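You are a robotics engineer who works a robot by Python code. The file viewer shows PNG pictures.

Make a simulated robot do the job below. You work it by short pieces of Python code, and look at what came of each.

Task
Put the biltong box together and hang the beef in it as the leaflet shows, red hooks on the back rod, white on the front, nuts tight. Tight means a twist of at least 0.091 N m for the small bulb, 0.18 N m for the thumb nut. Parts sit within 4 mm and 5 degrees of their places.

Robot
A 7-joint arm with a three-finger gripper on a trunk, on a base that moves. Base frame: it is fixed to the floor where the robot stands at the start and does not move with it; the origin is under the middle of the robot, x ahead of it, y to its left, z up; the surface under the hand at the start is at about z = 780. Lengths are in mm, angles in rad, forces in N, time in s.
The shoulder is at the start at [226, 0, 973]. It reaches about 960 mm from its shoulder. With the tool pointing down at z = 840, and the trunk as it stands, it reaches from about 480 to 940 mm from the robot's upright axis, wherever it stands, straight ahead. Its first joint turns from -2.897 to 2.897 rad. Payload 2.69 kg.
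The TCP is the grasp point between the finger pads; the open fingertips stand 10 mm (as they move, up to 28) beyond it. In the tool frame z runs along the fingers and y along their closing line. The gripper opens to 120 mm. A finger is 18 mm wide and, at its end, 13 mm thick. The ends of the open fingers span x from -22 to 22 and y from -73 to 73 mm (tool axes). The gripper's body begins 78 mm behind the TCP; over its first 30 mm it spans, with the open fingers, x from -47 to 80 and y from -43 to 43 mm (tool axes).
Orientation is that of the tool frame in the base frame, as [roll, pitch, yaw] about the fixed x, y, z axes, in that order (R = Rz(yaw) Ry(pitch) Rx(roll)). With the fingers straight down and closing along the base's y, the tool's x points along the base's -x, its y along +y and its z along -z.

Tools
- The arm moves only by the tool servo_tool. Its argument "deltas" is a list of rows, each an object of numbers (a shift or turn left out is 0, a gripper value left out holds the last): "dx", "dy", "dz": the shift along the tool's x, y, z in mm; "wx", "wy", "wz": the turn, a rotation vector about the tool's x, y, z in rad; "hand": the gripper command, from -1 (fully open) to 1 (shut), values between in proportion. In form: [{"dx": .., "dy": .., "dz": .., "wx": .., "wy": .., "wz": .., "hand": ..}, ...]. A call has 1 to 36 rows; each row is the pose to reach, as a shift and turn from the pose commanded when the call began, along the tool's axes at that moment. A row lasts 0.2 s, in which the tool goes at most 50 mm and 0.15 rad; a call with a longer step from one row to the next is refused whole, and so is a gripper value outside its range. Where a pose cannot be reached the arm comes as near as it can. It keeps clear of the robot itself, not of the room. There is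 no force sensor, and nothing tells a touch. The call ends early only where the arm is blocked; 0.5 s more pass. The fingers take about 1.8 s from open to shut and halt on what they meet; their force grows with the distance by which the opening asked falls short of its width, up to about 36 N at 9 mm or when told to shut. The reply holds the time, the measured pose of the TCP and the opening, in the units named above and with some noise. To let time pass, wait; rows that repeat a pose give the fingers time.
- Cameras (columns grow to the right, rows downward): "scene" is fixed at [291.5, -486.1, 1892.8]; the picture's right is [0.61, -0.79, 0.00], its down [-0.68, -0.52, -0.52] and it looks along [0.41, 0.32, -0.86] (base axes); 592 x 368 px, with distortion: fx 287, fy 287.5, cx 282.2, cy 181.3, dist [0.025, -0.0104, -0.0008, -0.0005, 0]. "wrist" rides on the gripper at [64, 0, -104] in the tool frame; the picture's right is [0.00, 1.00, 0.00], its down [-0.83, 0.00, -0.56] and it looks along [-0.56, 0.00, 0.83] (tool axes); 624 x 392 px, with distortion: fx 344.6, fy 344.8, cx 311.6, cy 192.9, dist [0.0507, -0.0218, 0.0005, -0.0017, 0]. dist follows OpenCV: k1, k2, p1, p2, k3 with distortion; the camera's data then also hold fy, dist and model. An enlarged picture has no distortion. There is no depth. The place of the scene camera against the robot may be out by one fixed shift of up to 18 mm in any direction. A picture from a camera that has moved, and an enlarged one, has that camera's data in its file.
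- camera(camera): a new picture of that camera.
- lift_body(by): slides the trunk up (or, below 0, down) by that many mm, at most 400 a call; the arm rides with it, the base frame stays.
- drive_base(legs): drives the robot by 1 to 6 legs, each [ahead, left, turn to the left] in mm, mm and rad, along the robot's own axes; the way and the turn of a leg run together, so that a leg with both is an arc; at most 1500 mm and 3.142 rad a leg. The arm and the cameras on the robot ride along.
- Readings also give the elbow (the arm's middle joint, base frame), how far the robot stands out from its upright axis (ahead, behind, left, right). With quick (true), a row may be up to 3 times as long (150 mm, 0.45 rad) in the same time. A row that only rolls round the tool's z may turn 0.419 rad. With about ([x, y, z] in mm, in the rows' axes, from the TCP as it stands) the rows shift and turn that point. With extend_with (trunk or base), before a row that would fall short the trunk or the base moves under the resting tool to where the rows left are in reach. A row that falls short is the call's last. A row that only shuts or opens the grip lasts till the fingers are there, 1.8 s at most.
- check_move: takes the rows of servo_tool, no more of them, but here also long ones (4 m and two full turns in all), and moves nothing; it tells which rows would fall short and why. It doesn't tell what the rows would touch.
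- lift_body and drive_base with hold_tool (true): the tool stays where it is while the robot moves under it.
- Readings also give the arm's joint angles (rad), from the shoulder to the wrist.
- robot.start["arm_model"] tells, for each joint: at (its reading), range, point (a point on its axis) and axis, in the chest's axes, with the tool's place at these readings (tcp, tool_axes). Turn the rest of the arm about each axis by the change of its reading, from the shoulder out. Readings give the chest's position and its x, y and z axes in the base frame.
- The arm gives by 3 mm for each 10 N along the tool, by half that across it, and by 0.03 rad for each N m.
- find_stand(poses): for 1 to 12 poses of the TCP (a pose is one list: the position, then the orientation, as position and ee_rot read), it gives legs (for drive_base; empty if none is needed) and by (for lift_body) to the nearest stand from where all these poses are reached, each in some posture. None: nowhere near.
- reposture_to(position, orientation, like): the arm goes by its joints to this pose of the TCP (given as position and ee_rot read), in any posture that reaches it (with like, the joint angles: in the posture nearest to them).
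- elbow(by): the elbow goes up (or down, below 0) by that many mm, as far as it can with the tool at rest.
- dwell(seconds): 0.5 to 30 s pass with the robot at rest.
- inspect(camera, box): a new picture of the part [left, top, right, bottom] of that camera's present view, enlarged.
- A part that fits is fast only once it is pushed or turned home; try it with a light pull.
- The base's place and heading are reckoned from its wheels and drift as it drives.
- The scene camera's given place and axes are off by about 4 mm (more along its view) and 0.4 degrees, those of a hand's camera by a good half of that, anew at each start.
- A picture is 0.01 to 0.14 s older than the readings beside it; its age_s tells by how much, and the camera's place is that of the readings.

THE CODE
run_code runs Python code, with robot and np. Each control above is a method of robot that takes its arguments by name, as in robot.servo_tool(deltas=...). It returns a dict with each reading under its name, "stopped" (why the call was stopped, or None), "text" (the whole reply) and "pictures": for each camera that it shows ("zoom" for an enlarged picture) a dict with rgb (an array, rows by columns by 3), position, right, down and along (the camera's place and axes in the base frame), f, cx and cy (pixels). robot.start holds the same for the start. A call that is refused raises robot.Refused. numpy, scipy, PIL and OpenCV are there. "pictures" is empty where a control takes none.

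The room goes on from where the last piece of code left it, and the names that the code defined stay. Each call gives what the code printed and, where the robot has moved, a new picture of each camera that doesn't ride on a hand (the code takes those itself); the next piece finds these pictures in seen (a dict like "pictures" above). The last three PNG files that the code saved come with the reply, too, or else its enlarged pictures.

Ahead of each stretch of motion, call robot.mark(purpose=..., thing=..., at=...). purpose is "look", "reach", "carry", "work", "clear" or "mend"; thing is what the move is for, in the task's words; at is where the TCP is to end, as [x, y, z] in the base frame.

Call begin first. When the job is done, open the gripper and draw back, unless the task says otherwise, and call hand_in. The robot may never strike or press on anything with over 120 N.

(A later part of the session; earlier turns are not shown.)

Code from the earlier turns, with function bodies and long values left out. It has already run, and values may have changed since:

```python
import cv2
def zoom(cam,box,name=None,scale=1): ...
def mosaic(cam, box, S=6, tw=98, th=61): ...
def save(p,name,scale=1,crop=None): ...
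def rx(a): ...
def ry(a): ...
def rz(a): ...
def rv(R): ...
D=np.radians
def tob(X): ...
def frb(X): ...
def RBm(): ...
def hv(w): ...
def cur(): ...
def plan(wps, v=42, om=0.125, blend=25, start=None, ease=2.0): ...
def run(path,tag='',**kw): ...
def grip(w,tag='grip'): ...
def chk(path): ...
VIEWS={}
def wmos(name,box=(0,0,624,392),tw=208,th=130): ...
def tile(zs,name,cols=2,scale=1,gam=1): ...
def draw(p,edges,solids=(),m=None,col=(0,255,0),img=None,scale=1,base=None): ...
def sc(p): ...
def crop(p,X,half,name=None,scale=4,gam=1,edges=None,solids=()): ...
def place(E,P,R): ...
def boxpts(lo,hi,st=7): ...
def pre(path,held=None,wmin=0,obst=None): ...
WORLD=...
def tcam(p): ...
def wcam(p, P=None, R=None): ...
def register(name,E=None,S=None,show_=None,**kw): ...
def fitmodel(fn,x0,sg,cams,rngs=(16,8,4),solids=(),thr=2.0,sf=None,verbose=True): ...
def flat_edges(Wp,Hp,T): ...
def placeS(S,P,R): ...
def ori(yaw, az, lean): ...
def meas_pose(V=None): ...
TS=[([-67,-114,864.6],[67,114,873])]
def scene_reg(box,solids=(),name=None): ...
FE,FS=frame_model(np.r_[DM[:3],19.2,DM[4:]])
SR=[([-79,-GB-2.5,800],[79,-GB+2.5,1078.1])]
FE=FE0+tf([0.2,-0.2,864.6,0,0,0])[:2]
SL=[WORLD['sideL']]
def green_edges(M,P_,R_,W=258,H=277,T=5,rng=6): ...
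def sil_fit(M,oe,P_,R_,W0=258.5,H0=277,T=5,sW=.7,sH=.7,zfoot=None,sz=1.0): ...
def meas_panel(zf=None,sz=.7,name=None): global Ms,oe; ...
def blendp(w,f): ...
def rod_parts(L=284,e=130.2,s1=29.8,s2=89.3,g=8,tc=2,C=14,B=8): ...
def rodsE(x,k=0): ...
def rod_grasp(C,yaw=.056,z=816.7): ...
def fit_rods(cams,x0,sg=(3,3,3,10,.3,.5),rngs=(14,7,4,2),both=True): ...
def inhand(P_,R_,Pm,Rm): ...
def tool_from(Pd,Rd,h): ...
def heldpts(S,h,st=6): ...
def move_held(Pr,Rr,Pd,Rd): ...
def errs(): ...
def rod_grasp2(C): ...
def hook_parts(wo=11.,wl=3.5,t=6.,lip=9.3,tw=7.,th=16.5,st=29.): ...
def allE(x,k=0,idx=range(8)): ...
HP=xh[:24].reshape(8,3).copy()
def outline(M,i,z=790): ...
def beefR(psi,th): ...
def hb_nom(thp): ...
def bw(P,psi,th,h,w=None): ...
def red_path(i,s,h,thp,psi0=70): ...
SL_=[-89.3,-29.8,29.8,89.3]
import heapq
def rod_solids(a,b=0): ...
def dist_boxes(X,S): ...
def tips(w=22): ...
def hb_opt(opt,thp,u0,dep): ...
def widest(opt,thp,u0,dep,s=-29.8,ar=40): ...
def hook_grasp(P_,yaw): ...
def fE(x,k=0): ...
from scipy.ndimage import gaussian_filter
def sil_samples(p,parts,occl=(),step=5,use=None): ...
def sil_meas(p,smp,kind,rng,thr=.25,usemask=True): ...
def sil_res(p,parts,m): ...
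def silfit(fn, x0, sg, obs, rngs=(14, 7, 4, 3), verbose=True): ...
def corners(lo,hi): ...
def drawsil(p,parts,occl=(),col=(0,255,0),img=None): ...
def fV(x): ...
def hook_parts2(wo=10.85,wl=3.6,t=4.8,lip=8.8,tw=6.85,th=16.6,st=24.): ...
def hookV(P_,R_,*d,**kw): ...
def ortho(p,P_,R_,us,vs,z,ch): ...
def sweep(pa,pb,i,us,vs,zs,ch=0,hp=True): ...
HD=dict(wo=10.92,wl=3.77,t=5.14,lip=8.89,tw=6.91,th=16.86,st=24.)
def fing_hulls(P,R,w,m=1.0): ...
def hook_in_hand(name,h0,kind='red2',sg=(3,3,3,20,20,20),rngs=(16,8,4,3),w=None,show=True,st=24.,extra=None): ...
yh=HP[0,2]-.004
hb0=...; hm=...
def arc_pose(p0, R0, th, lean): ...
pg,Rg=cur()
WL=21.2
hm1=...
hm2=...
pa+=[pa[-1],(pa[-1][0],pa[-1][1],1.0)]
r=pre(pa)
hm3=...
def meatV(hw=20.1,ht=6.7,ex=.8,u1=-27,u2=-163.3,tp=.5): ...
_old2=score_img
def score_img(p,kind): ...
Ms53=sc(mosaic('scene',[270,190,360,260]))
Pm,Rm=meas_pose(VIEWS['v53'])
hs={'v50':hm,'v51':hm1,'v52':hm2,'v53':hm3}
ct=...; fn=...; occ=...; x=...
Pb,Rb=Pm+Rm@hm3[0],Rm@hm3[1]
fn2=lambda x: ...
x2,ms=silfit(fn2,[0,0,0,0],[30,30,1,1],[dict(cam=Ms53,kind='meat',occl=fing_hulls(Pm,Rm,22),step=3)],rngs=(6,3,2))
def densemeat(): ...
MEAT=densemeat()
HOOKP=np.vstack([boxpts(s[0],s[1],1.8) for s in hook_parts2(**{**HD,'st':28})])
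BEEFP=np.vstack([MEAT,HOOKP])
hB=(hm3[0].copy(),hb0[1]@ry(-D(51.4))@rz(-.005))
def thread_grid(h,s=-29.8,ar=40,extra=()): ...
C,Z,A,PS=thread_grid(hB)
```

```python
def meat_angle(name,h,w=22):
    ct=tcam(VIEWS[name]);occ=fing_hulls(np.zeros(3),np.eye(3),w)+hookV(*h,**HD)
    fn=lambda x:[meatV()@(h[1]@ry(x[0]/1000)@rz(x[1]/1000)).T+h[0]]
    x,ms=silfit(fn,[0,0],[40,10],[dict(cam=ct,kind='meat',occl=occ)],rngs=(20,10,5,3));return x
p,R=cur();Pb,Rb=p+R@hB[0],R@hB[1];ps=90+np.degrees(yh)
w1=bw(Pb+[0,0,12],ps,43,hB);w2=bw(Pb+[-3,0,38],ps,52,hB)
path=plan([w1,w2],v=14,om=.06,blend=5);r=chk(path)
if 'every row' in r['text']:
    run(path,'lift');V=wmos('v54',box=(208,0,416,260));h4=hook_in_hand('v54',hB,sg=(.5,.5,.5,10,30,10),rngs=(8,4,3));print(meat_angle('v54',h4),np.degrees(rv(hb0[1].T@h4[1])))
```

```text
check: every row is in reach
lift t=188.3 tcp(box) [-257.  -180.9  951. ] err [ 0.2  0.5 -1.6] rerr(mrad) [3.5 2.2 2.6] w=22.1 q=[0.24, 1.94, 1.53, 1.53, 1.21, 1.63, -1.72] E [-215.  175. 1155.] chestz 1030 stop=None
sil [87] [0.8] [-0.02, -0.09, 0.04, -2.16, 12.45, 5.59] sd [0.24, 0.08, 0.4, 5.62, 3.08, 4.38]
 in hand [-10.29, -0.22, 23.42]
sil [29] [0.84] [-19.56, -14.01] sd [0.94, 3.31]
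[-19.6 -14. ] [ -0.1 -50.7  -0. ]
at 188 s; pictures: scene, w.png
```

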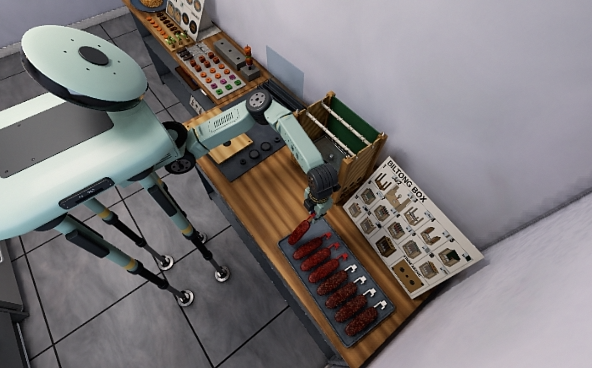

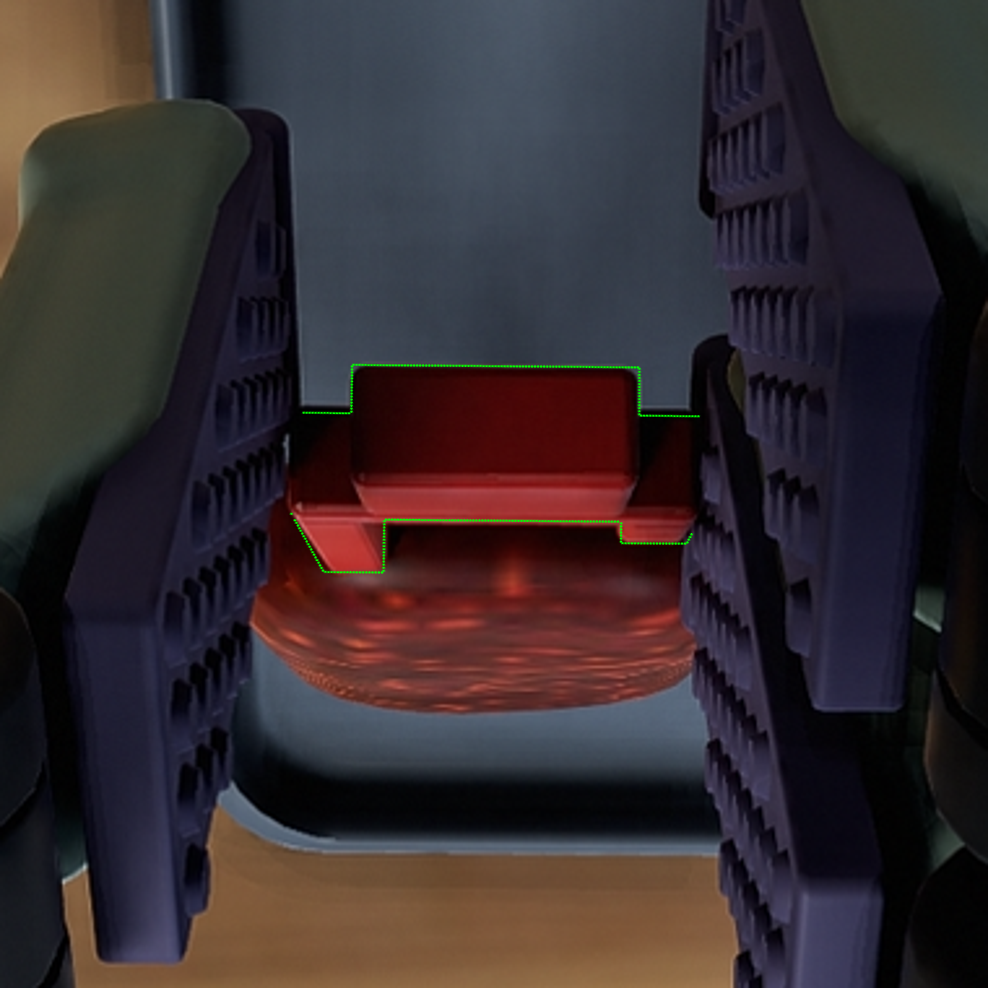

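```python
def bytail(T,psi,th): return np.array(T,float)+beefR(psi,th)@[163,0,0]
def entry_red(s,h,b0,psi0=60):
    W=[(np.array([-235,(b0+s)/2,1085]),(psi0+86)/2,85),(bytail([-110,s-3,1080],psi0,105),psi0,105),(bytail([38,s,1076],psi0,104),psi0,104),(bytail([64.5,s,1068],psi0,101),psi0,101)]
    W2=[(bytail([65.5,s,1040],psi0,98),psi0,98),(bytail([65.5,s,1000],psi0,93),psi0,93),(np.array([64.8,s,1125]),psi0,90),(np.array([64,s,1090]),psi0,90)]
    return [bw(*w,h) for w in W],[bw(*w,h) for w in W2]
heldM=BEEFP[::2]@hB[1].T+hB[0];s=SL_[0]
Wa,Wb=entry_red(s,hB,-181)
pa=plan(Wa,v=40,blend=18,ease=1.5);pb=plan(Wb,start=Wa[-1],v=24,blend=12,ease=1.5)
path=plan(Wa+Wb,v=34,blend=10)
print(len(path),len(pa),len(pb))
r=pre(path,held=heldM,wmin=22)
for i,(p_,R_,_) in enumerate(path): print(i,np.round(p_+R_@hB[0],1),np.round(p_+R_@(hB[0]+hB[1]@[-163,0,0]),1))
```

```text
23 16 8
sim: rows 23 maxerr 0.0 0.000 forearm axis clear 114 FL row 22 margins [2.58, 0.0, 1.05, 0.75, 1.07, 0.25, 1.29] q [-0.11, 1.89, 1.22, 1.3, 1.79, 1.47, -0.7] E [-191.  293. 1148.]
clear: ['held/rodB 3.4@19', 'held/backp 7.6@20', 'fing/backp 10.8@22', 'fing/studB 14.3@22', 'held/rodF 16.3@14', 'held/table 17.2@0', 'fing/rodB 18.7@22']
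check: every row is in reach
0 [-265.6 -178.3  936.4] [-362.  -170.2  805.2]
1 [-261.  -171.5  958.6] [-346.  -162.7  819.8]
2 [-254.8 -162.6  988.4] [-323.7 -153.6  841. ]
3 [-248.5 -153.8 1018.6] [-300.5 -145.4  864.3]
4 [-242.3 -145.1 1049.1] [-276.7 -138.2  889.9]
5 [-235.9 -136.5 1079.8] [-252.6 -131.9  917.7]
6 [-221.9 -125.7 1107.2] [-227.7 -124.5  944.3]
7 [-206.2 -114.4 1133.9] [-202.8 -117.2  971. ]
8 [-190.6 -103.1 1160.8] [-178.2 -110.2  998.4]
9 [-175.   -91.8 1187.7] [-153.9 -103.6 1026.5]
10 [-159.5  -80.6 1214.7] [-129.8  -97.3 1055.3]
11 [-141.2  -71.3 1237. ] [-104.8  -92.3 1079.5]
12 [-109.   -70.8 1236.6] [ -73.1  -91.6 1079. ]
13 [ -76.7  -70.5 1235.9] [ -41.3  -90.9 1078.1]
14 [ -44.4  -70.1 1235.2] [  -9.5  -90.3 1077.3]
15 [ -12.1  -69.8 1234.5] [  22.3  -89.6 1076.4]
16 [  19.4  -71.5 1231.3] [  50.2  -89.3 1072.2]
17 [  41.5  -75.7 1215.4] [  65.   -89.3 1054.7]
18 [  51.1  -81.  1184.9] [  65.5  -89.3 1022.8]
19 [  59.6  -86.  1154.2] [ 65.3 -89.3 991.3]
20 [  64.6  -89.2 1122.4] [ 64.7 -89.3 959.4]
21 [  64.2  -89.3 1098.1] [ 64.2 -89.3 935.1]
22 [  64.   -89.3 1090. ] [ 64.  -89.3 927. ]
at 188 s; pictures: scene
```

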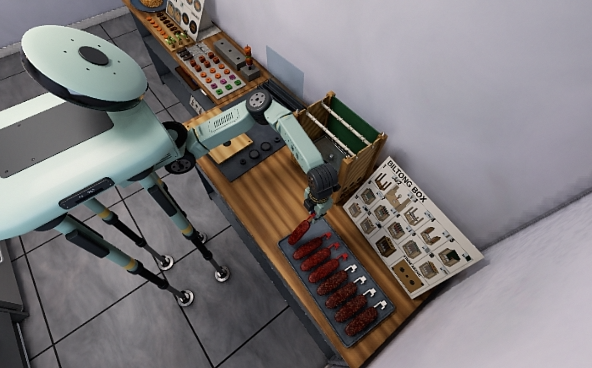

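```python
def entry_red(s,h,b0,psi0=60):
    W=[(np.array([-235,(b0+s)/2,1085]),(psi0+86)/2,85),(bytail([-110,s-3,1082],psi0,105),psi0,105),(bytail([35,s,1078],psi0,101),psi0,101),(bytail([65,s,1070],psi0,97),psi0,97)]
    W2=[(bytail([66,s,1040],psi0,94),psi0,94),(bytail([66,s,1000],psi0,91),psi0,91),(np.array([65.2,s,1125]),psi0,90),(np.array([64,s,1090]),psi0,90)]
    return [bw(*w,h) for w in W],[bw(*w,h) for w in W2]
Wa,Wb=entry_red(s,hB,-181)
pa=plan(Wa,v=40,blend=15,ease=2.5);pb=plan(Wb,start=Wa[-1],v=22,blend=12,ease=2)
path=pa+pb;print(len(pa),len(pb))
r=pre(path,held=heldM,wmin=22)
if 'every row' in r['text']:
    run(path,'carry');V=wmos('v55');save(V,'w.png',.8)
    Ms=scene_reg([285,70,400,200],SR+SL);save(Ms,'s.png',1.2,crop=(0,0,750,750))
```

```text
18 9
sim: rows 27 maxerr 0.0 0.000 forearm axis clear 114 FL row 26 margins [2.59, 0.0, 1.04, 0.75, 1.08, 0.25, 1.29] q [-0.11, 1.89, 1.22, 1.3, 1.79, 1.47, -0.7] E [-191.  293. 1148.]
clear: ['held/rodB 5.9@21', 'held/backp 7.0@22', 'fing/backp 10.8@26', 'fing/studB 14.3@26', 'held/table 16.8@0', 'held/rodF 18.3@13', 'fing/rodB 18.7@26']
check: every row is in reach
carry t=194.0 tcp(box) [  58.8  -88.1 1113.7] err [ 0.5 -2.1 -1. ] rerr(mrad) [ 0.2 -4.  -1.3] w=22.1 q=[-0.06, 1.79, 1.09, 1.3, 1.93, 1.57, -0.67] E [-181.  281. 1119.] chestz 1029 stop=None
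reg n=552 med=0.31 in=0.83 x=[ 0.3 -0.1 -0.1 -0.   0.   0.3] sd=[0.5 0.5 0.5 0.5 0.4 0.5]
 scene shift px [-0.1  0.1]
at 194 s; pictures: scene, w.png, s.png
```

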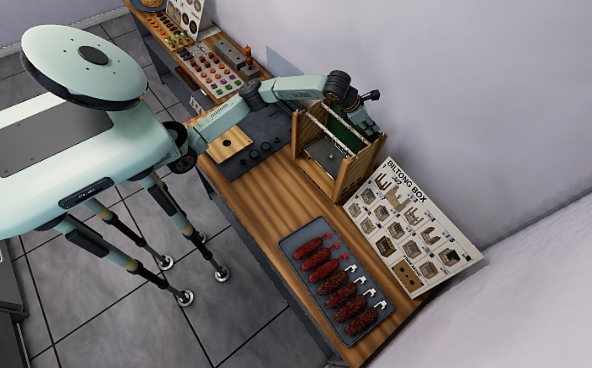

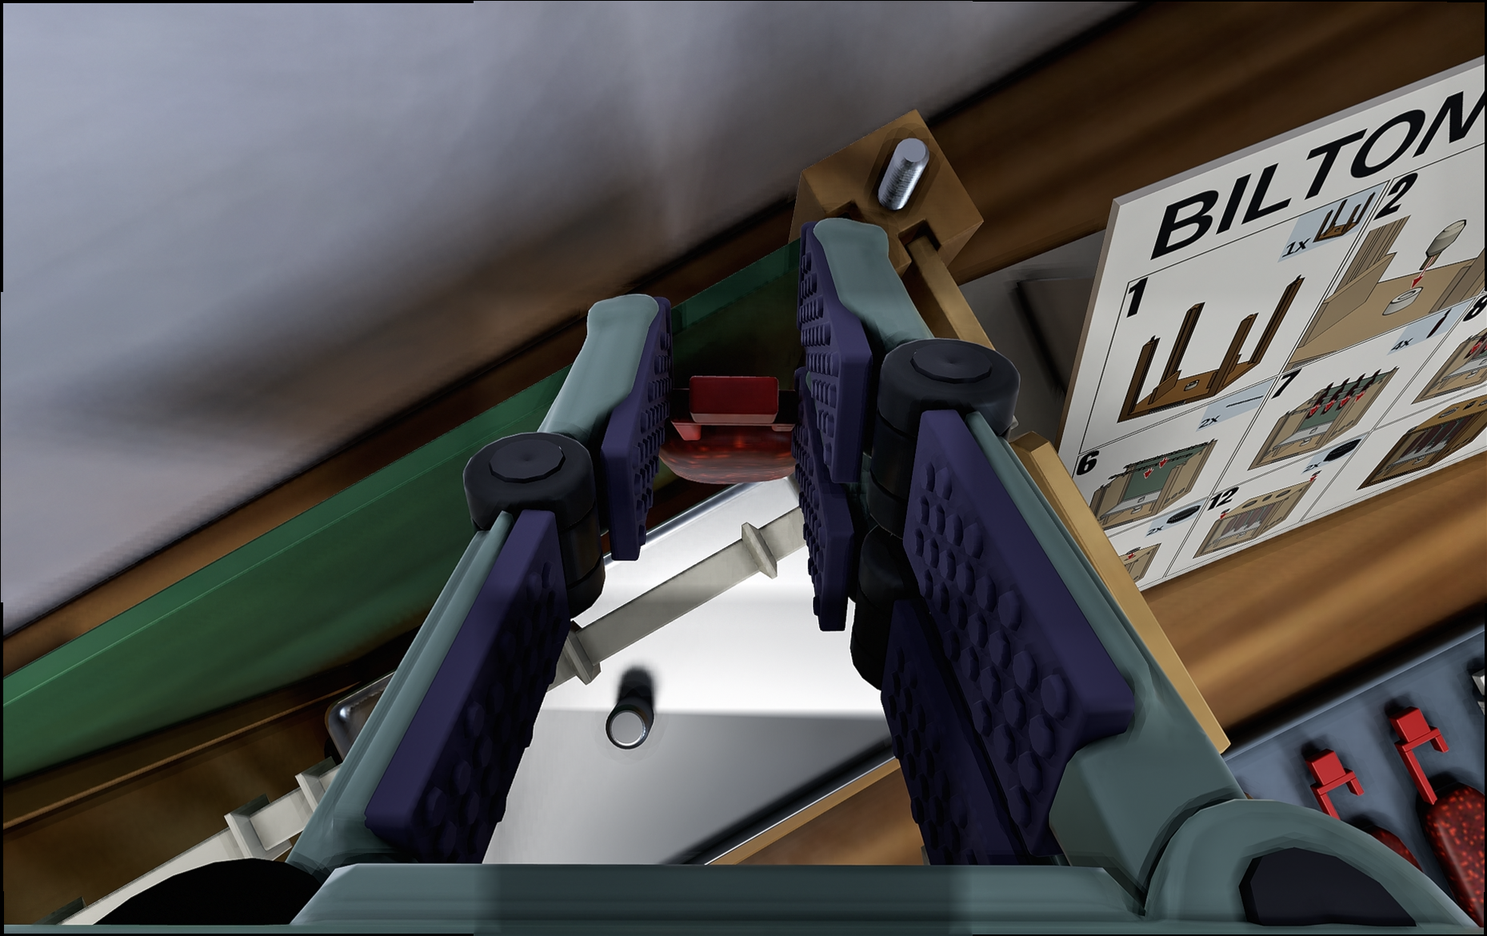

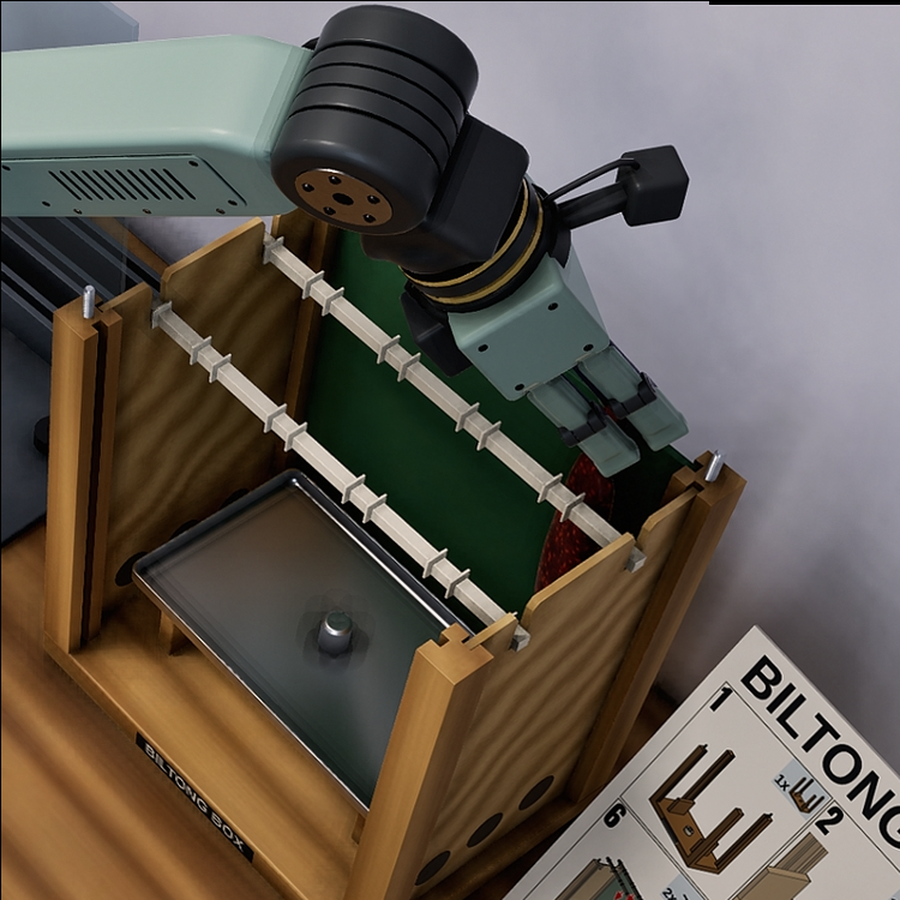

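```python
z1=zoom('wrist',[515,140,619,205]);z2=zoom('wrist',[495,175,599,240])
tile([z1,z2],'l.png',cols=1,scale=2.2)
def rod_model(a,b=0,z=1054.2,yaw=0,pitch=0):
    E0,S0_=rod_parts(L=287,C=13,B=7.7,tc=1.4);R_=rz(yaw)@rx(pitch);P_=np.array([a,b,z]);return place(E0,P_,R_),placeS(S0_,P_,R_)
BPE=place(flat_edges(258.5,277,5)[0],np.array([87,0,1077.6]),np.eye(3));BPS=[([84.5,-129,800],[89.5,129,1077.6])]
def box_reg(name,h=None,rods=((40,-.4),(-39.8,.6)),extraS=(),rngs=(12,6,3)):
    V=VIEWS[name];Pm,Rm=meas_pose(V);E=list(FE)+BPE;S=FS+TS+BPS+SR+SL+list(extraS)
    for r_ in rods: e_,s_=rod_model(*r_);E+=e_;S+=s_
    if h is not None: S+=placeS([([-163,-20,-7],[-27,20,7]),([-27,-11,-2.6],[17,11,2.6])],Pm+Rm@h[0],Rm@h[1])
    c=register(name,E=E,S=S,x0=np.r_[wcam(V,Pm,Rm)['position']-wcam(V)['position'],rv(Rm@(RBm().T@V['cR']).T)*1000],rngs=rngs)
    return c,E,S
c,E,S=box_reg('v55',hB);save(draw(c,E,S),'w.png',.8)
h5=hook_in_hand('v55',hB,sg=(.5,.5,.5,10,30,10),rngs=(8,4,3),show=False);print(meat_angle('v55',h5))
V=VIEWS['v55'];print('hook',V['tP']+V['tR']@hB[0],np.degrees(rv(V['tR']@hB[1]@beefR(60,90).T)))
```

```text
reg n=480 med=0.56 in=0.72 x=[ 0.2 -1.1 -0.4  1.7 -2.5  7.3] sd=[0.1 0.4 0.1 1.8 0.5 0.4]
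 true tool [  58.9  -86.8 1114.3] true-cmd [ 0.6 -0.8 -0.4] [ 1.7 -2.5  7.3] true-meas [0.1 1.3 0.6] [1.5 1.5 8.6]
sil [66] [0.31] [-0.07, -0.07, 0.04, -3.91, 11.98, 9.11] sd [0.24, 0.07, 0.41, 6.78, 3.9, 3.76]
 in hand [-10.34, -0.19, 23.42]
sil [16] [0.55] [-24.33, 3.61] sd [1.15, 3.66]
[-24.3   3.6]
hook [  64.7  -90.  1089.6] [ 0.1 -0.1  0.4]
at 194 s; pictures: l.png, w.png
```

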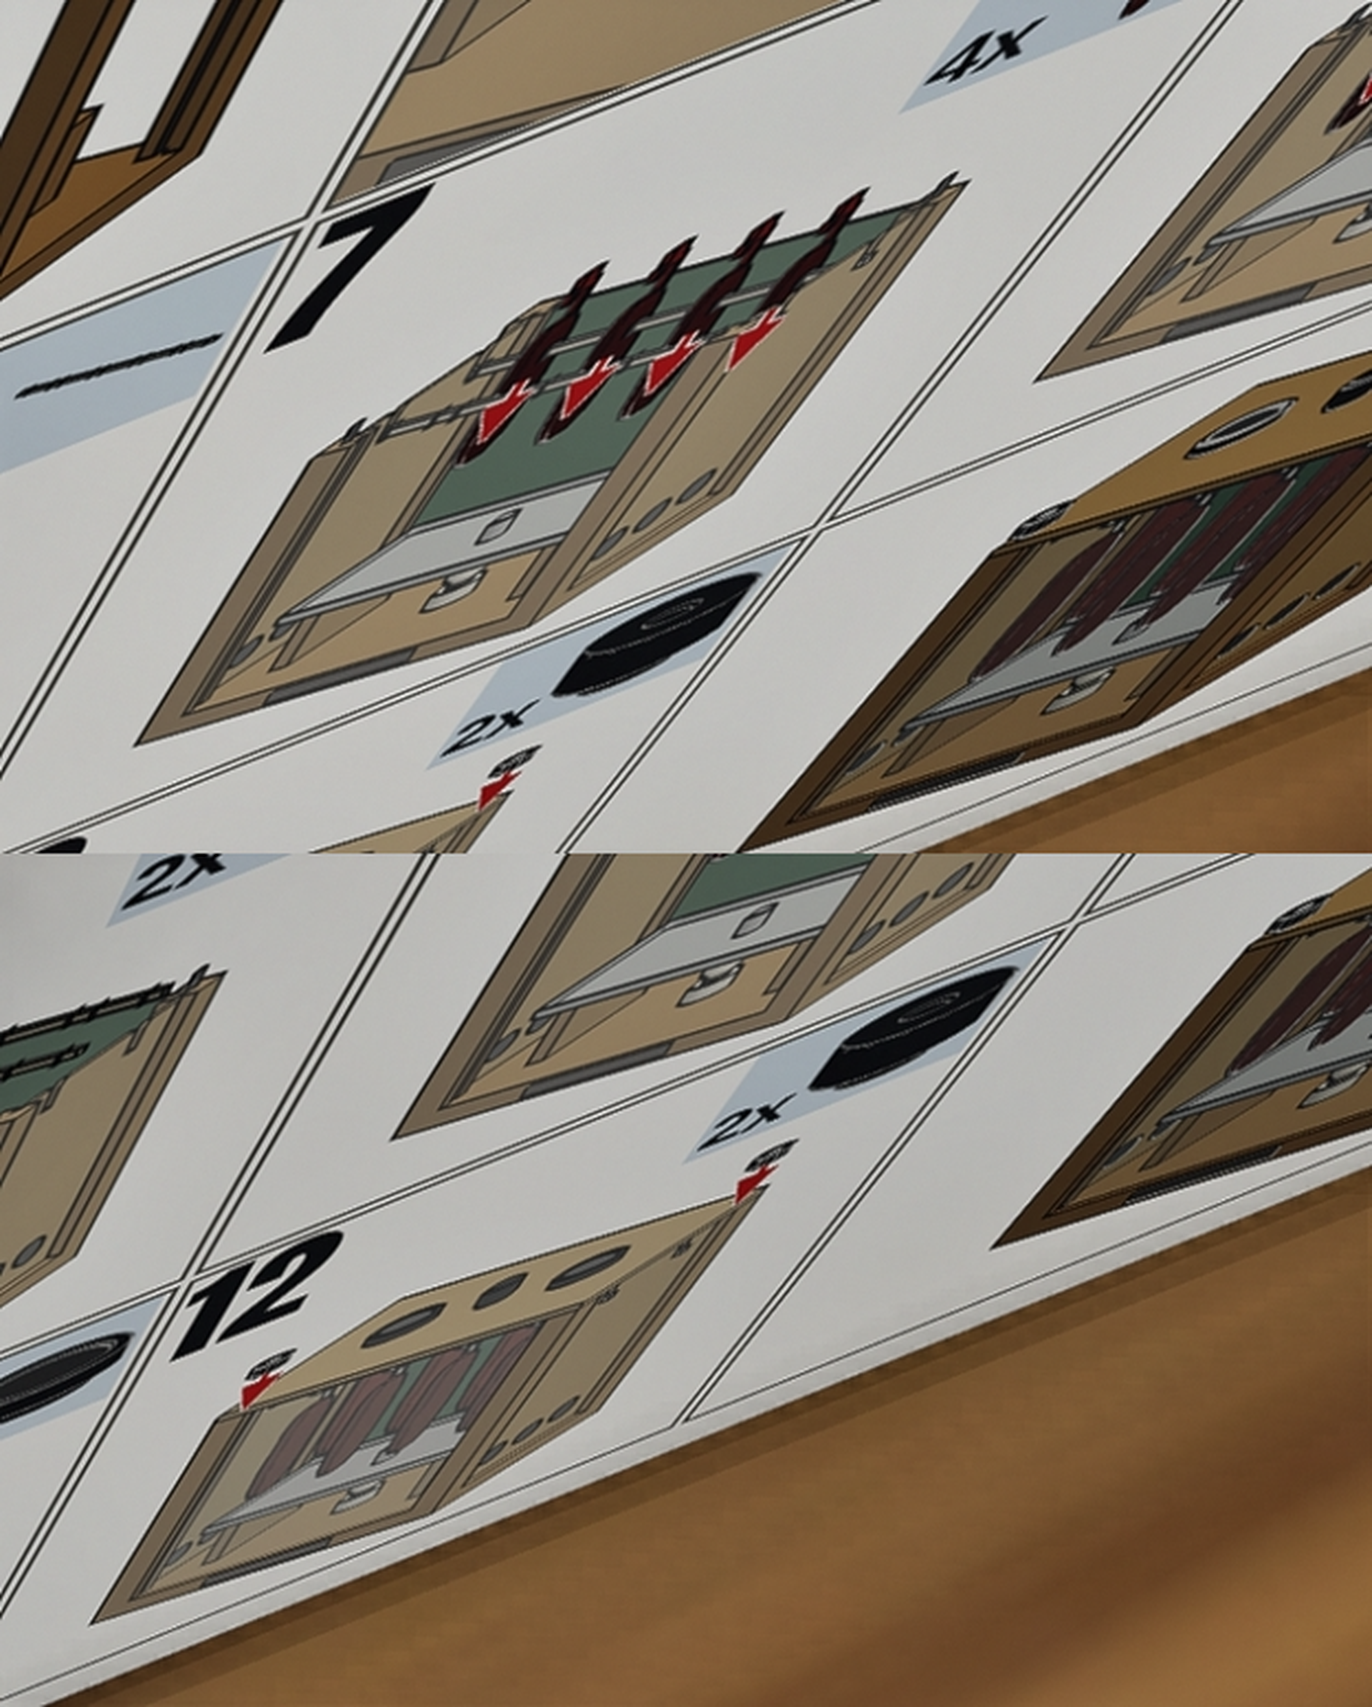

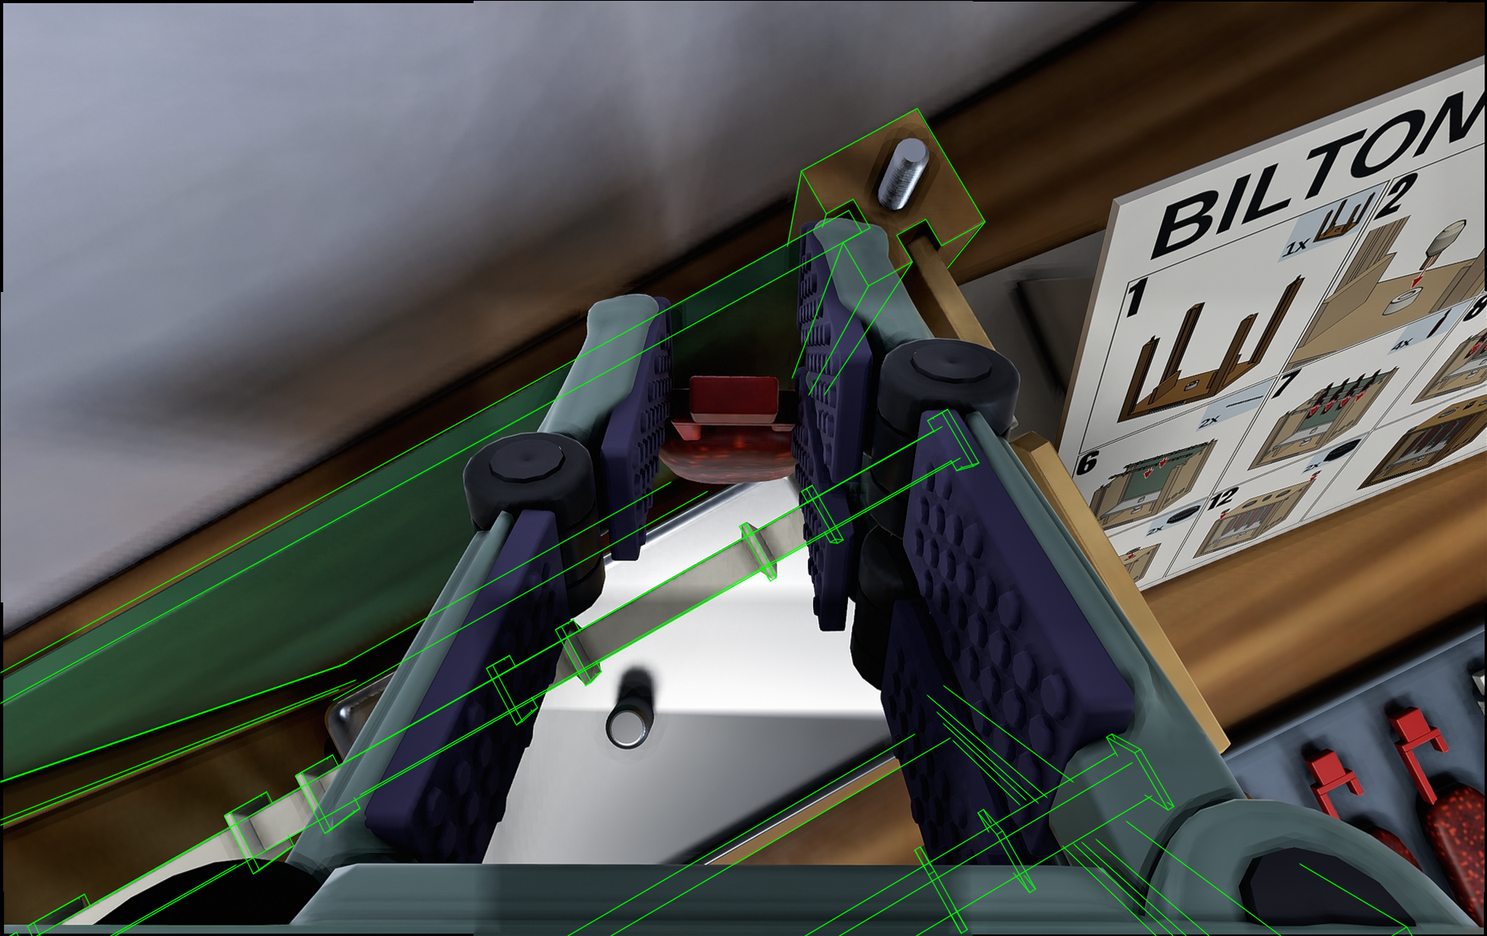

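```python
HUNG=[]
def fine_solids():
    S=rod_solids(40,-.4)+rod_solids(-39.8,.6)+BPS+[([-79,134.6,800],[79,139.6,1078.1]),([-79,-139.6,800],[79,-134.6,1078.1])]
    for k in ('FL','FR','BL','BR','studF','studB'): S.append((WORLD[k][0],WORLD[k][1]))
    for a_,b_ in HUNG: S+=[([a_-20.3,b_-7,894],[a_+20.3,b_+7,1031]),([a_-11,b_-2.6,1030],[a_+11,b_+2.6,1061.8]),([a_-7,b_-2.6,1060],[a_+7,b_+2.6,1075])]
    return S
def fine_clear(path,h,off=np.zeros(3),w=22):
    S=fine_solids();T=tips(w);B=BEEFP@h[1].T+h[0] if h is not None else None;out=[]
    for p_,R_,*_ in path:
        c_=p_+off;Sn=[q for q in S if dist_boxes(c_[None]*[1,1,0]+[0,0,1060],[q])<75]
        out.append((round(float(dist_boxes(T@R_.T+c_,Sn)),1),round(float(dist_boxes(B@R_.T+c_,Sn)),1) if B is not None else None))
    print('fine (fingers,beef)',out)
def hook_off(name,h):
    V=VIEWS[name];return V['tP']+V['tR']@h[0]-(tob(V['cP'])+RBm().T@V['cR']@h[0])
off=hook_off('v55',hB);print(off);s=SL_[0]-.4
TH1=[(1082,62,60),(1077.5,59.5,58),(1076,57.5,48),(1075.1,56,35),(1074.4,54.5,22)]
W=[bw(np.array([a_,s,z_])-off,ps,90,hB) for z_,a_,ps in TH1]
path=plan(W,v=7,om=.075,blend=1.5,ease=1.5);print(len(path));fine_clear(path,hB,off)
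r=pre(path)
if 'every row' in r['text']:
    run(path,'thread1');V=wmos('v56')
    c,E,S=box_reg('v56',hB);save(draw(c,E,S),'w.png',.8)
    h5=hook_in_hand('v56',hB,sg=(.5,.5,.5,10,30,10),rngs=(8,4,3),show=False)
    print('hook',V['tP']+V['tR']@hB[0],np.degrees(rv(V['tR']@hB[1]@beefR(22,90).T)),'off',hook_off('v56',hB))
```

```text
[ 0.7 -0.7 -0.4]
12
fine (fingers,beef) [(8.7, 6.9), (5.8, 5.7), (3.8, 4.2), (3.3, 3.5), (2.9, 2.4), (2.6, 2.1), (2.4, 2.3), (2.4, 2.4), (2.4, 2.6), (2.6, 2.8), (3.0, 2.8), (3.2, 2.8)]
sim: rows 12 maxerr 0.0 0.000 forearm axis clear 77 FL row 11 margins [2.73, 0.38, 1.47, 1.17, 0.93, 0.44, 2.32] q [-0.11, 1.67, 0.95, 1.21, 1.64, 1.51, 0.08] E [-173.  300. 1080.]
clear: ['fing/rodB 3.4@11', 'fing/backp 8.8@2', 'fing/BR 15.2@4', 'fing/sideR 19.8@11', 'fing/studB 20.0@1', 'knuck/backp 35.9@11', 'knuck/rodB 37.9@11']
check: every row is in reach
thread1 t=196.8 tcp(box) [  51.5  -83.7 1098.4] err [ 0.1 -0.8 -1.1] rerr(mrad) [-1.3 -2.9  0.9] w=22.1 q=[-0.11, 1.68, 0.96, 1.21, 1.63, 1.5, 0.08] E [-172.  299. 1082.] chestz 1029 stop=None
reg n=536 med=0.46 in=0.67 x=[ 0.1 -0.7  0.1  1.7 -2.   1.5] sd=[0.1 0.1 0.1 0.6 0.6 0.4]
 true tool [  51.7  -83.4 1099.5] true-cmd [ 0.4 -0.5  0.1] [ 1.7 -2.   1.5] true-meas [0.3 0.4 1.2] [3.  0.9 0.6]
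sil [55] [0.68] [-0.08, -0.01, -0.11, -5.42, 10.31, 7.16] sd [0.26, 0.1, 0.42, 6.98, 3.89, 4.49]
 in hand [-10.34, -0.13, 23.27]
hook [  54.3  -89.4 1074.9] [ 0.1 -0.1  0.1] off [ 0.4 -0.4  0.1]
at 197 s; pictures: scene, w.png
```

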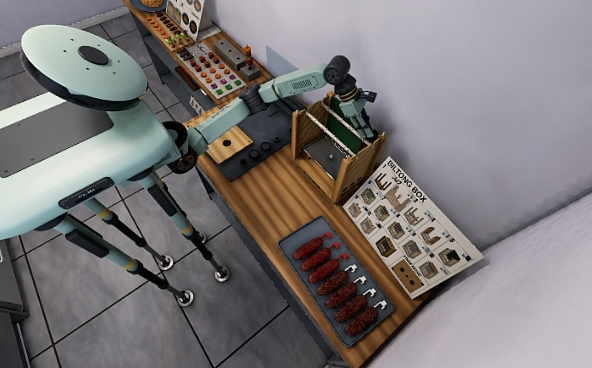

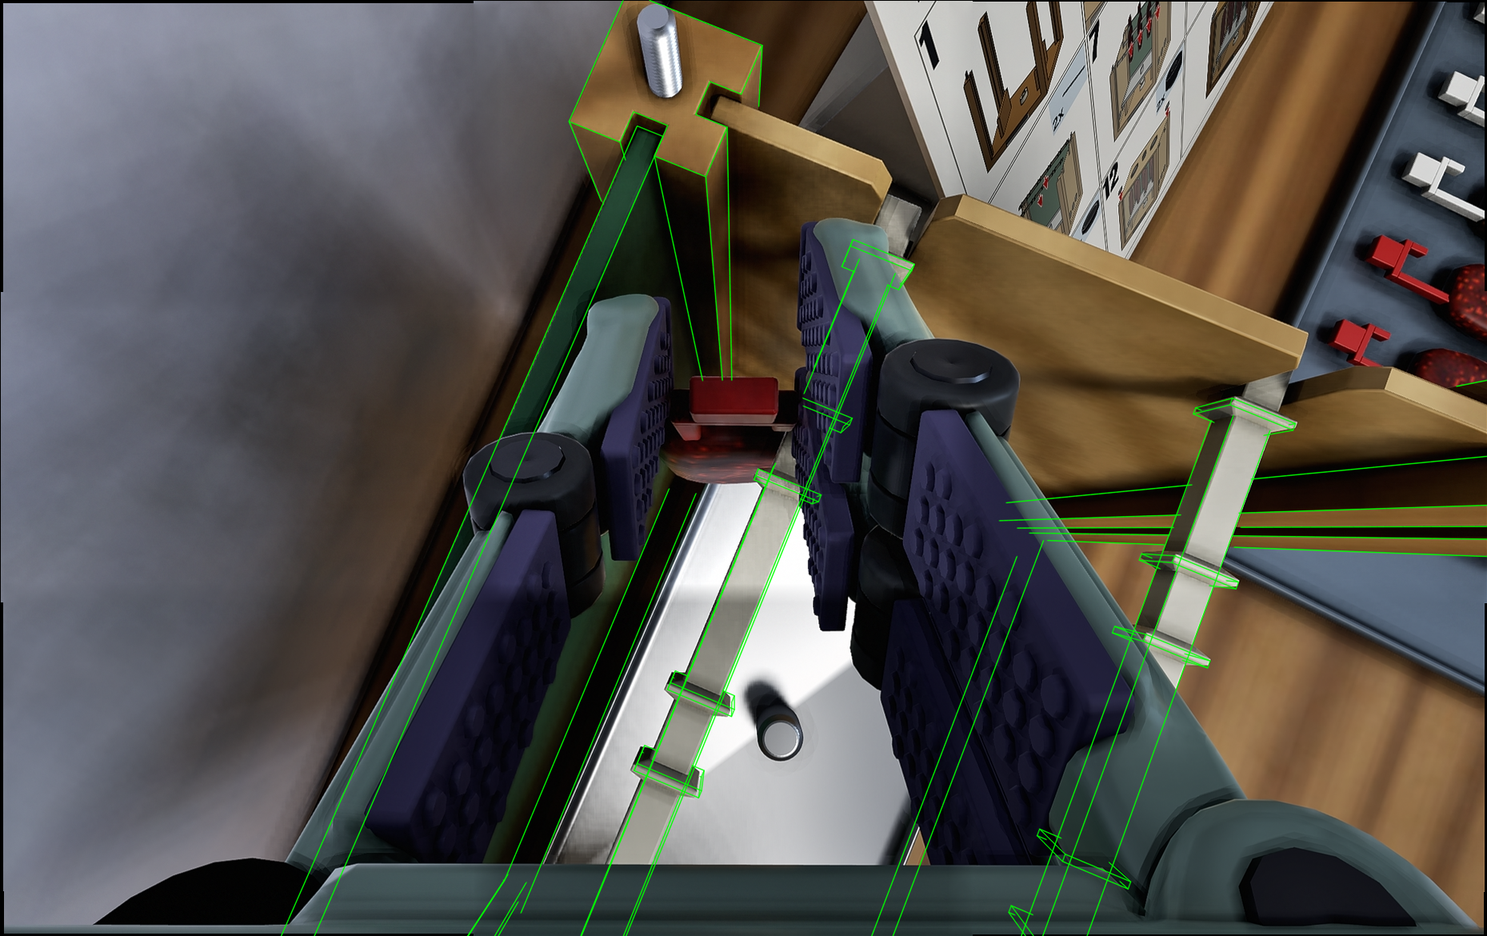

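```python
def rod_in_view(c,a,b,S=()):
    fn=lambda x,k=0:rod_model(x[0],x[1],x[2])[k]
    x,ms=fitmodel(fn,[a,b,1054.2],[1,1.5,.6],[c],rngs=(6,3,2),solids=list(S),sf=lambda x:fn(x,1));return x
Sb=placeS([([-163,-20,-7],[-27,20,7]),([-27,-11,-2.6],[17,11,2.6])],V['tP']+V['tR']@hB[0],V['tR']@hB[1])
xb=rod_in_view(c,40,-.4,Sb+SR);xf=rod_in_view(c,-39.8,.6,Sb+SR)
off=hook_off('v56',hB);s=SL_[0]+xb[1];dz=xb[2]-1054.0;da=xb[0]-40
TH2=[(1073.5,51.5,11),(1073.2,46,5),(1072.6,41,0),(1070,40,0),(1058.5,40,0)]
W=[bw(np.array([a_+da,s,z_+dz])-off,ps,90,hB) for z_,a_,ps in TH2]
path=plan(W,v=5,om=.07,blend=1.,ease=1.5);print(len(path));fine_clear(path,hB,off)
r=pre(path)
if 'every row' in r['text']:
    run(path,'thread2');V=wmos('v57')
    c,E,S=box_reg('v57',hB,rods=(tuple(xb),tuple(xf)));save(c,'w.png',1.5,crop=(600,250,1250,900))
    h5=hook_in_hand('v57',hB,sg=(.5,.5,.5,10,30,10),rngs=(8,4,3),show=False)
    print('hook',V['tP']+V['tR']@h5[0],np.degrees(rv(V['tR']@hB[1]@beefR(0,90).T)),'off',hook_off('v57',hB))
```

```text
fit [134] [0.55] [40.628, -0.224, 1054.795] sd [0.036, 0.066, 0.245]
fit [114] [0.3] [-39.875, 0.17, 1054.198] sd [0.126, 0.062, 0.238]
10
fine (fingers,beef) [(3.9, 2.8), (4.7, 2.7), (4.6, 2.7), (3.9, 2.7), (3.2, 2.8), (3.0, 2.9), (4.1, 3.9), (4.0, 2.6), (4.0, 2.6), (4.0, 1.4)]
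sim: rows 10 maxerr 0.0 0.000 forearm axis clear 65 FL row 9 margins [2.75, 0.49, 1.61, 0.97, 1.24, 0.38, 2.47] q [-0.06, 1.65, 0.91, 1.04, 1.48, 1.61, 0.53] E [-172.  282. 1073.]
clear: ['fing/rodB -6.4@9', 'fing/backp 13.3@0', 'fing/BR 17.4@0', 'fing/sideR 17.4@8', 'knuck/rodB 22.4@9', 'fing/studB 27.5@0', 'knuck/backp 27.7@9']
check: every row is in reach
thread2 t=199.3 tcp(box) [  40.9  -81.5 1082.8] err [ 0.7  1.1 -1.1] rerr(mrad) [-2.3 -3.   3.5] w=22.1 q=[-0.06, 1.65, 0.92, 1.04, 1.47, 1.6, 0.53] E [-171.  285. 1070.] chestz 1029 stop=None
reg n=750 med=0.49 in=0.70 x=[ 0.7  0.5  0.  -0.1 -1.8  2.9] sd=[0.1 0.1 0.1 0.5 0.8 0.3]
 true tool [  41.1  -82.  1083.9] true-cmd [0.9 0.5 0. ] [-0.1 -1.8  2.9] true-meas [ 0.2 -0.6  1.1] [ 2.2  1.2 -0.7]
sil [56] [0.34] [-0.05, 0.27, -0.11, -1.9, 13.23, 0.34] sd [0.26, 0.08, 0.42, 7.65, 3.77, 3.87]
 in hand [-10.31, 0.15, 23.28]
hook [  40.9  -88.5 1059.3] [-0.  -0.1  0.2] off [1.  0.5 0. ]
at 199 s; pictures: scene, w.png
```

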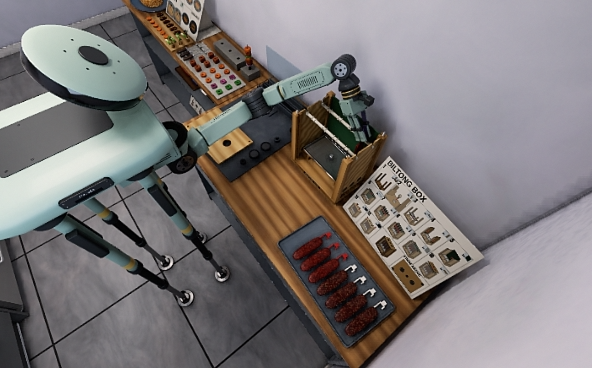

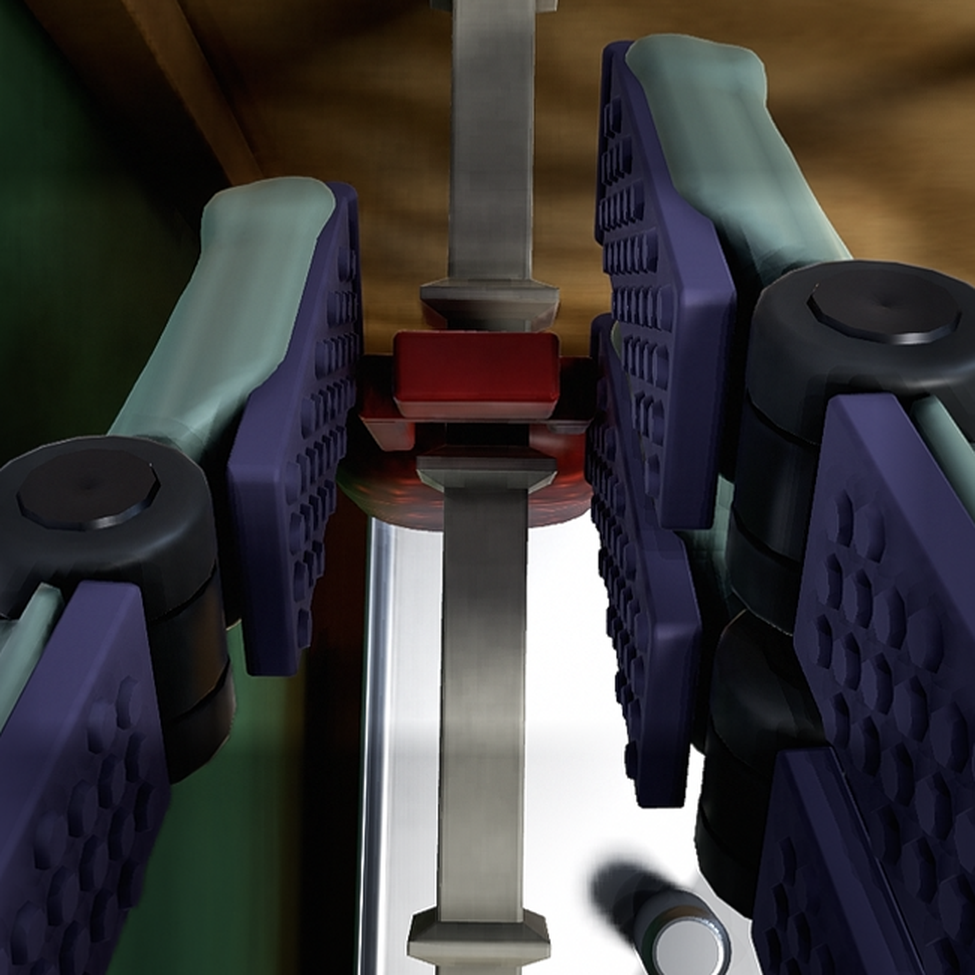

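```python
p,R=cur();robot.mark(purpose='clear',thing='beef with red hook',at=frb(p-R[:,2]*45).tolist())
grip(30,'release');V=wmos('v58')
c,E,S=box_reg('v58',hB,rods=(tuple(xb),tuple(xf)))
h5=hook_in_hand('v58',hB,sg=(1.5,1.5,1,30,50,30),rngs=(10,5,3),show=True);xm=meat_angle('v58',h5,30)
print('hook',V['tP']+V['tR']@h5[0],np.degrees(rv(V['tR']@h5[1]@ry(xm[0]/1000)@rz(xm[1]/1000)@beefR(0,90).T)))
```

```text
release t=199.8 tcp(box) [  40.7  -81.8 1082.8] err [ 0.5  0.7 -1.1] rerr(mrad) [-2.3 -2.2  2.9] w=30.2 q=[-0.06, 1.65, 0.92, 1.04, 1.47, 1.6, 0.53] E [-171.  285. 1070.] chestz 1029 stop=None
reg n=740 med=0.70 in=0.61 x=[ 1.  -0.4 -0.   1.6  1.5  4. ] sd=[0.1 0.1 0.1 0.6 0.5 0.4]
 true tool [  41.1  -82.8 1083.9] true-cmd [ 0.9 -0.2 -0. ] [1.6 1.5 4. ] true-meas [ 0.3 -0.9  1.1] [3.9 3.7 1.1]
sil [71] [0.52] [-0.75, -0.03, 0.09, -3.02, 27.76, 13.7] sd [0.47, 0.09, 0.78, 10.97, 4.82, 5.32]
 in hand [-11.01, -0.16, 23.47]
sil [26] [1.3] [-48.62, 9.37] sd [1.45, 2.54]
hook [  41.1  -88.8 1058.7] [-1.1  1.4  0.1]
at 200 s; pictures: scene, w.png
```

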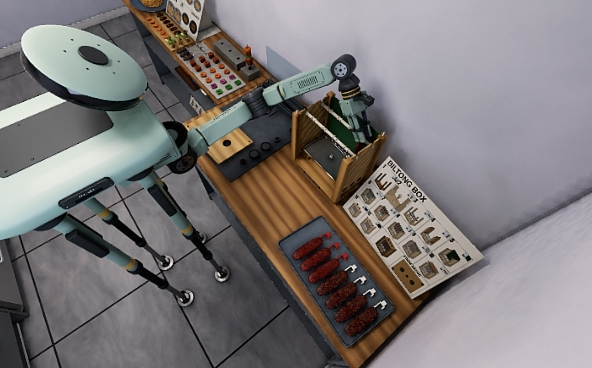

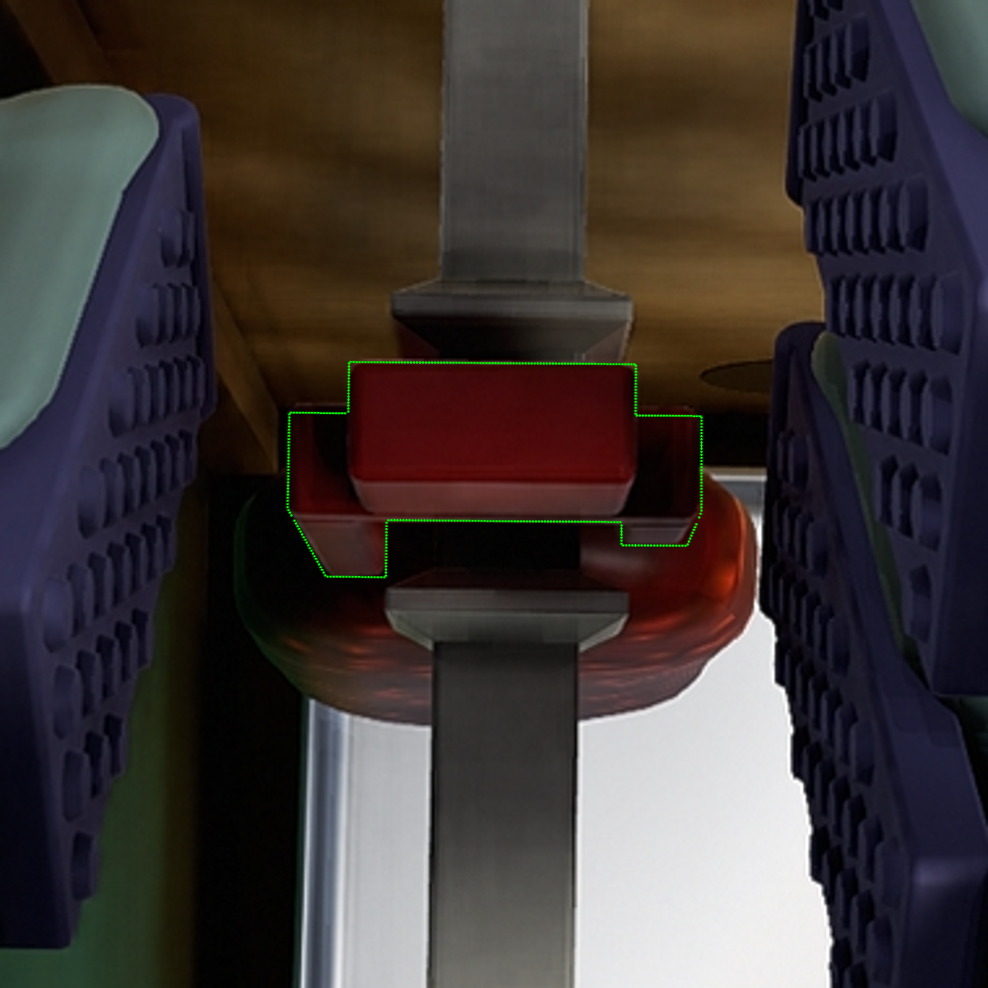

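```python
HUNG.append((41,-88.8));U0=6.5
def add_hung():
    for k,(a_,b_) in enumerate(HUNG): WORLD['meat%d'%k]=([a_-20.3,b_-7,894],[a_+20.3,b_+7,1031]);WORLD['tab%d'%k]=([a_-7,b_-2.6,1058],[a_+7,b_+2.6,1075.5])
add_hung()
_old3=score_img
def score_img(p,kind):
    if kind=='white':
        key='sc_white2'
        if key in p and p[key].shape==p['rgb'].shape[:2]: return p[key]
        im=gaussian_filter(p['rgb'].astype(np.float32),(.5,.5,0));d=im[...,0]-.55*im[...,2]
        loc=cv2.dilate(d,np.ones((7,7),np.uint8));p[key]=d/np.maximum(loc,14);return p[key]
    return _old3(p,kind)
KIND=lambda i:'red2' if i<4 else 'white'
def scene_hooks(idx):
    M=sc(mosaic('scene',[300,210,385,325]));out={}
    for i in idx:
        fn=lambda x:hookV(np.array([x[0],x[1],787.6]),rz(x[2]/1000),**HD)
        x,ms=silfit(fn,[HP[i,0]+.7,HP[i,1]+.5,HP[i,2]*1000],[3,3,30],[dict(cam=M,kind=KIND(i),step=2)],rngs=(5,3,2),verbose=False)
        out[i]=x;print('hook',i,len(ms[0]),np.round(x-[HP[i,0],HP[i,1],HP[i,2]*1000],1))
    return M,out
M,hx=scene_hooks(range(1,8))
HOFF=np.array([-.7,1.2,787.3])
def path_to_hook(i,up=15):
    g,Rg=hook_grasp([HP[i,0]+HOFF[0],HP[i,1]+HOFF[1],HOFF[2]],HP[i,2]-.002);p,R=cur();p1=p-R[:,2]*30
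    return g,Rg,plan([(p1,R),(p1+[-15,0,28],R),(np.array([-150,max(min(p[1]-30,-60),g[1]+40),1125]),ori(135,125,22)),(np.array([g[0]-5,g[1]+20,960]),ori(170,135,5)),(g+[0,0,70],Rg),(g+[0,0,up],Rg)],blend=14)
def hook_seen(name,i):
    V=VIEWS[name];Pm,Rm=meas_pose(V);h0=inhand(np.array([HP[i,0]+HOFF[0],HP[i,1]+HOFF[1],HOFF[2]]),rz(HP[i,2]-.002),Pm,Rm)
    return hook_in_hand(name,h0,kind=KIND(i),sg=(3,3,2,4,4,20),rngs=(20,10,5,3))
i=1;g,Rg,path=path_to_hook(i);print(len(path))
r=pre(path,wmin=30)
```

```text
hook 1 91 [0.2 0.1 2.8]
hook 2 94 [0.3 0.2 2.1]
hook 3 96 [0.2 0.1 0. ]
hook 4 96 [ 0.3  0.1 -0.4]
hook 5 101 [ 0.3 -0.2 -1.4]
hook 6 107 [ 0.1 -0.2  3.5]
hook 7 109 [ 0.1 -0.2  4.7]
19
sim: rows 19 maxerr 0.0 0.000 forearm axis clear 73 FL row 0 margins [2.48, 0.27, 1.06, 0.98, 1.3, 0.23, 1.39] q [0.37, 1.6, 1.51, 1.32, 1.56, 1.64, -1.62] E [-208.  125. 1036.]
clear: ['fing/tab0 5.3@1', 'fing/rodB 8.4@0', 'fing/table 14.1@18', 'fing/backp 16.3@0', 'knuck/backp 18.4@0', 'fing/sideR 19.6@0', 'fing/meat0 20.2@0']
check: every row is in reach
at 200 s; pictures: scene, 1456_zoom.png, 1457_zoom.png, 1458_zoom.png
```

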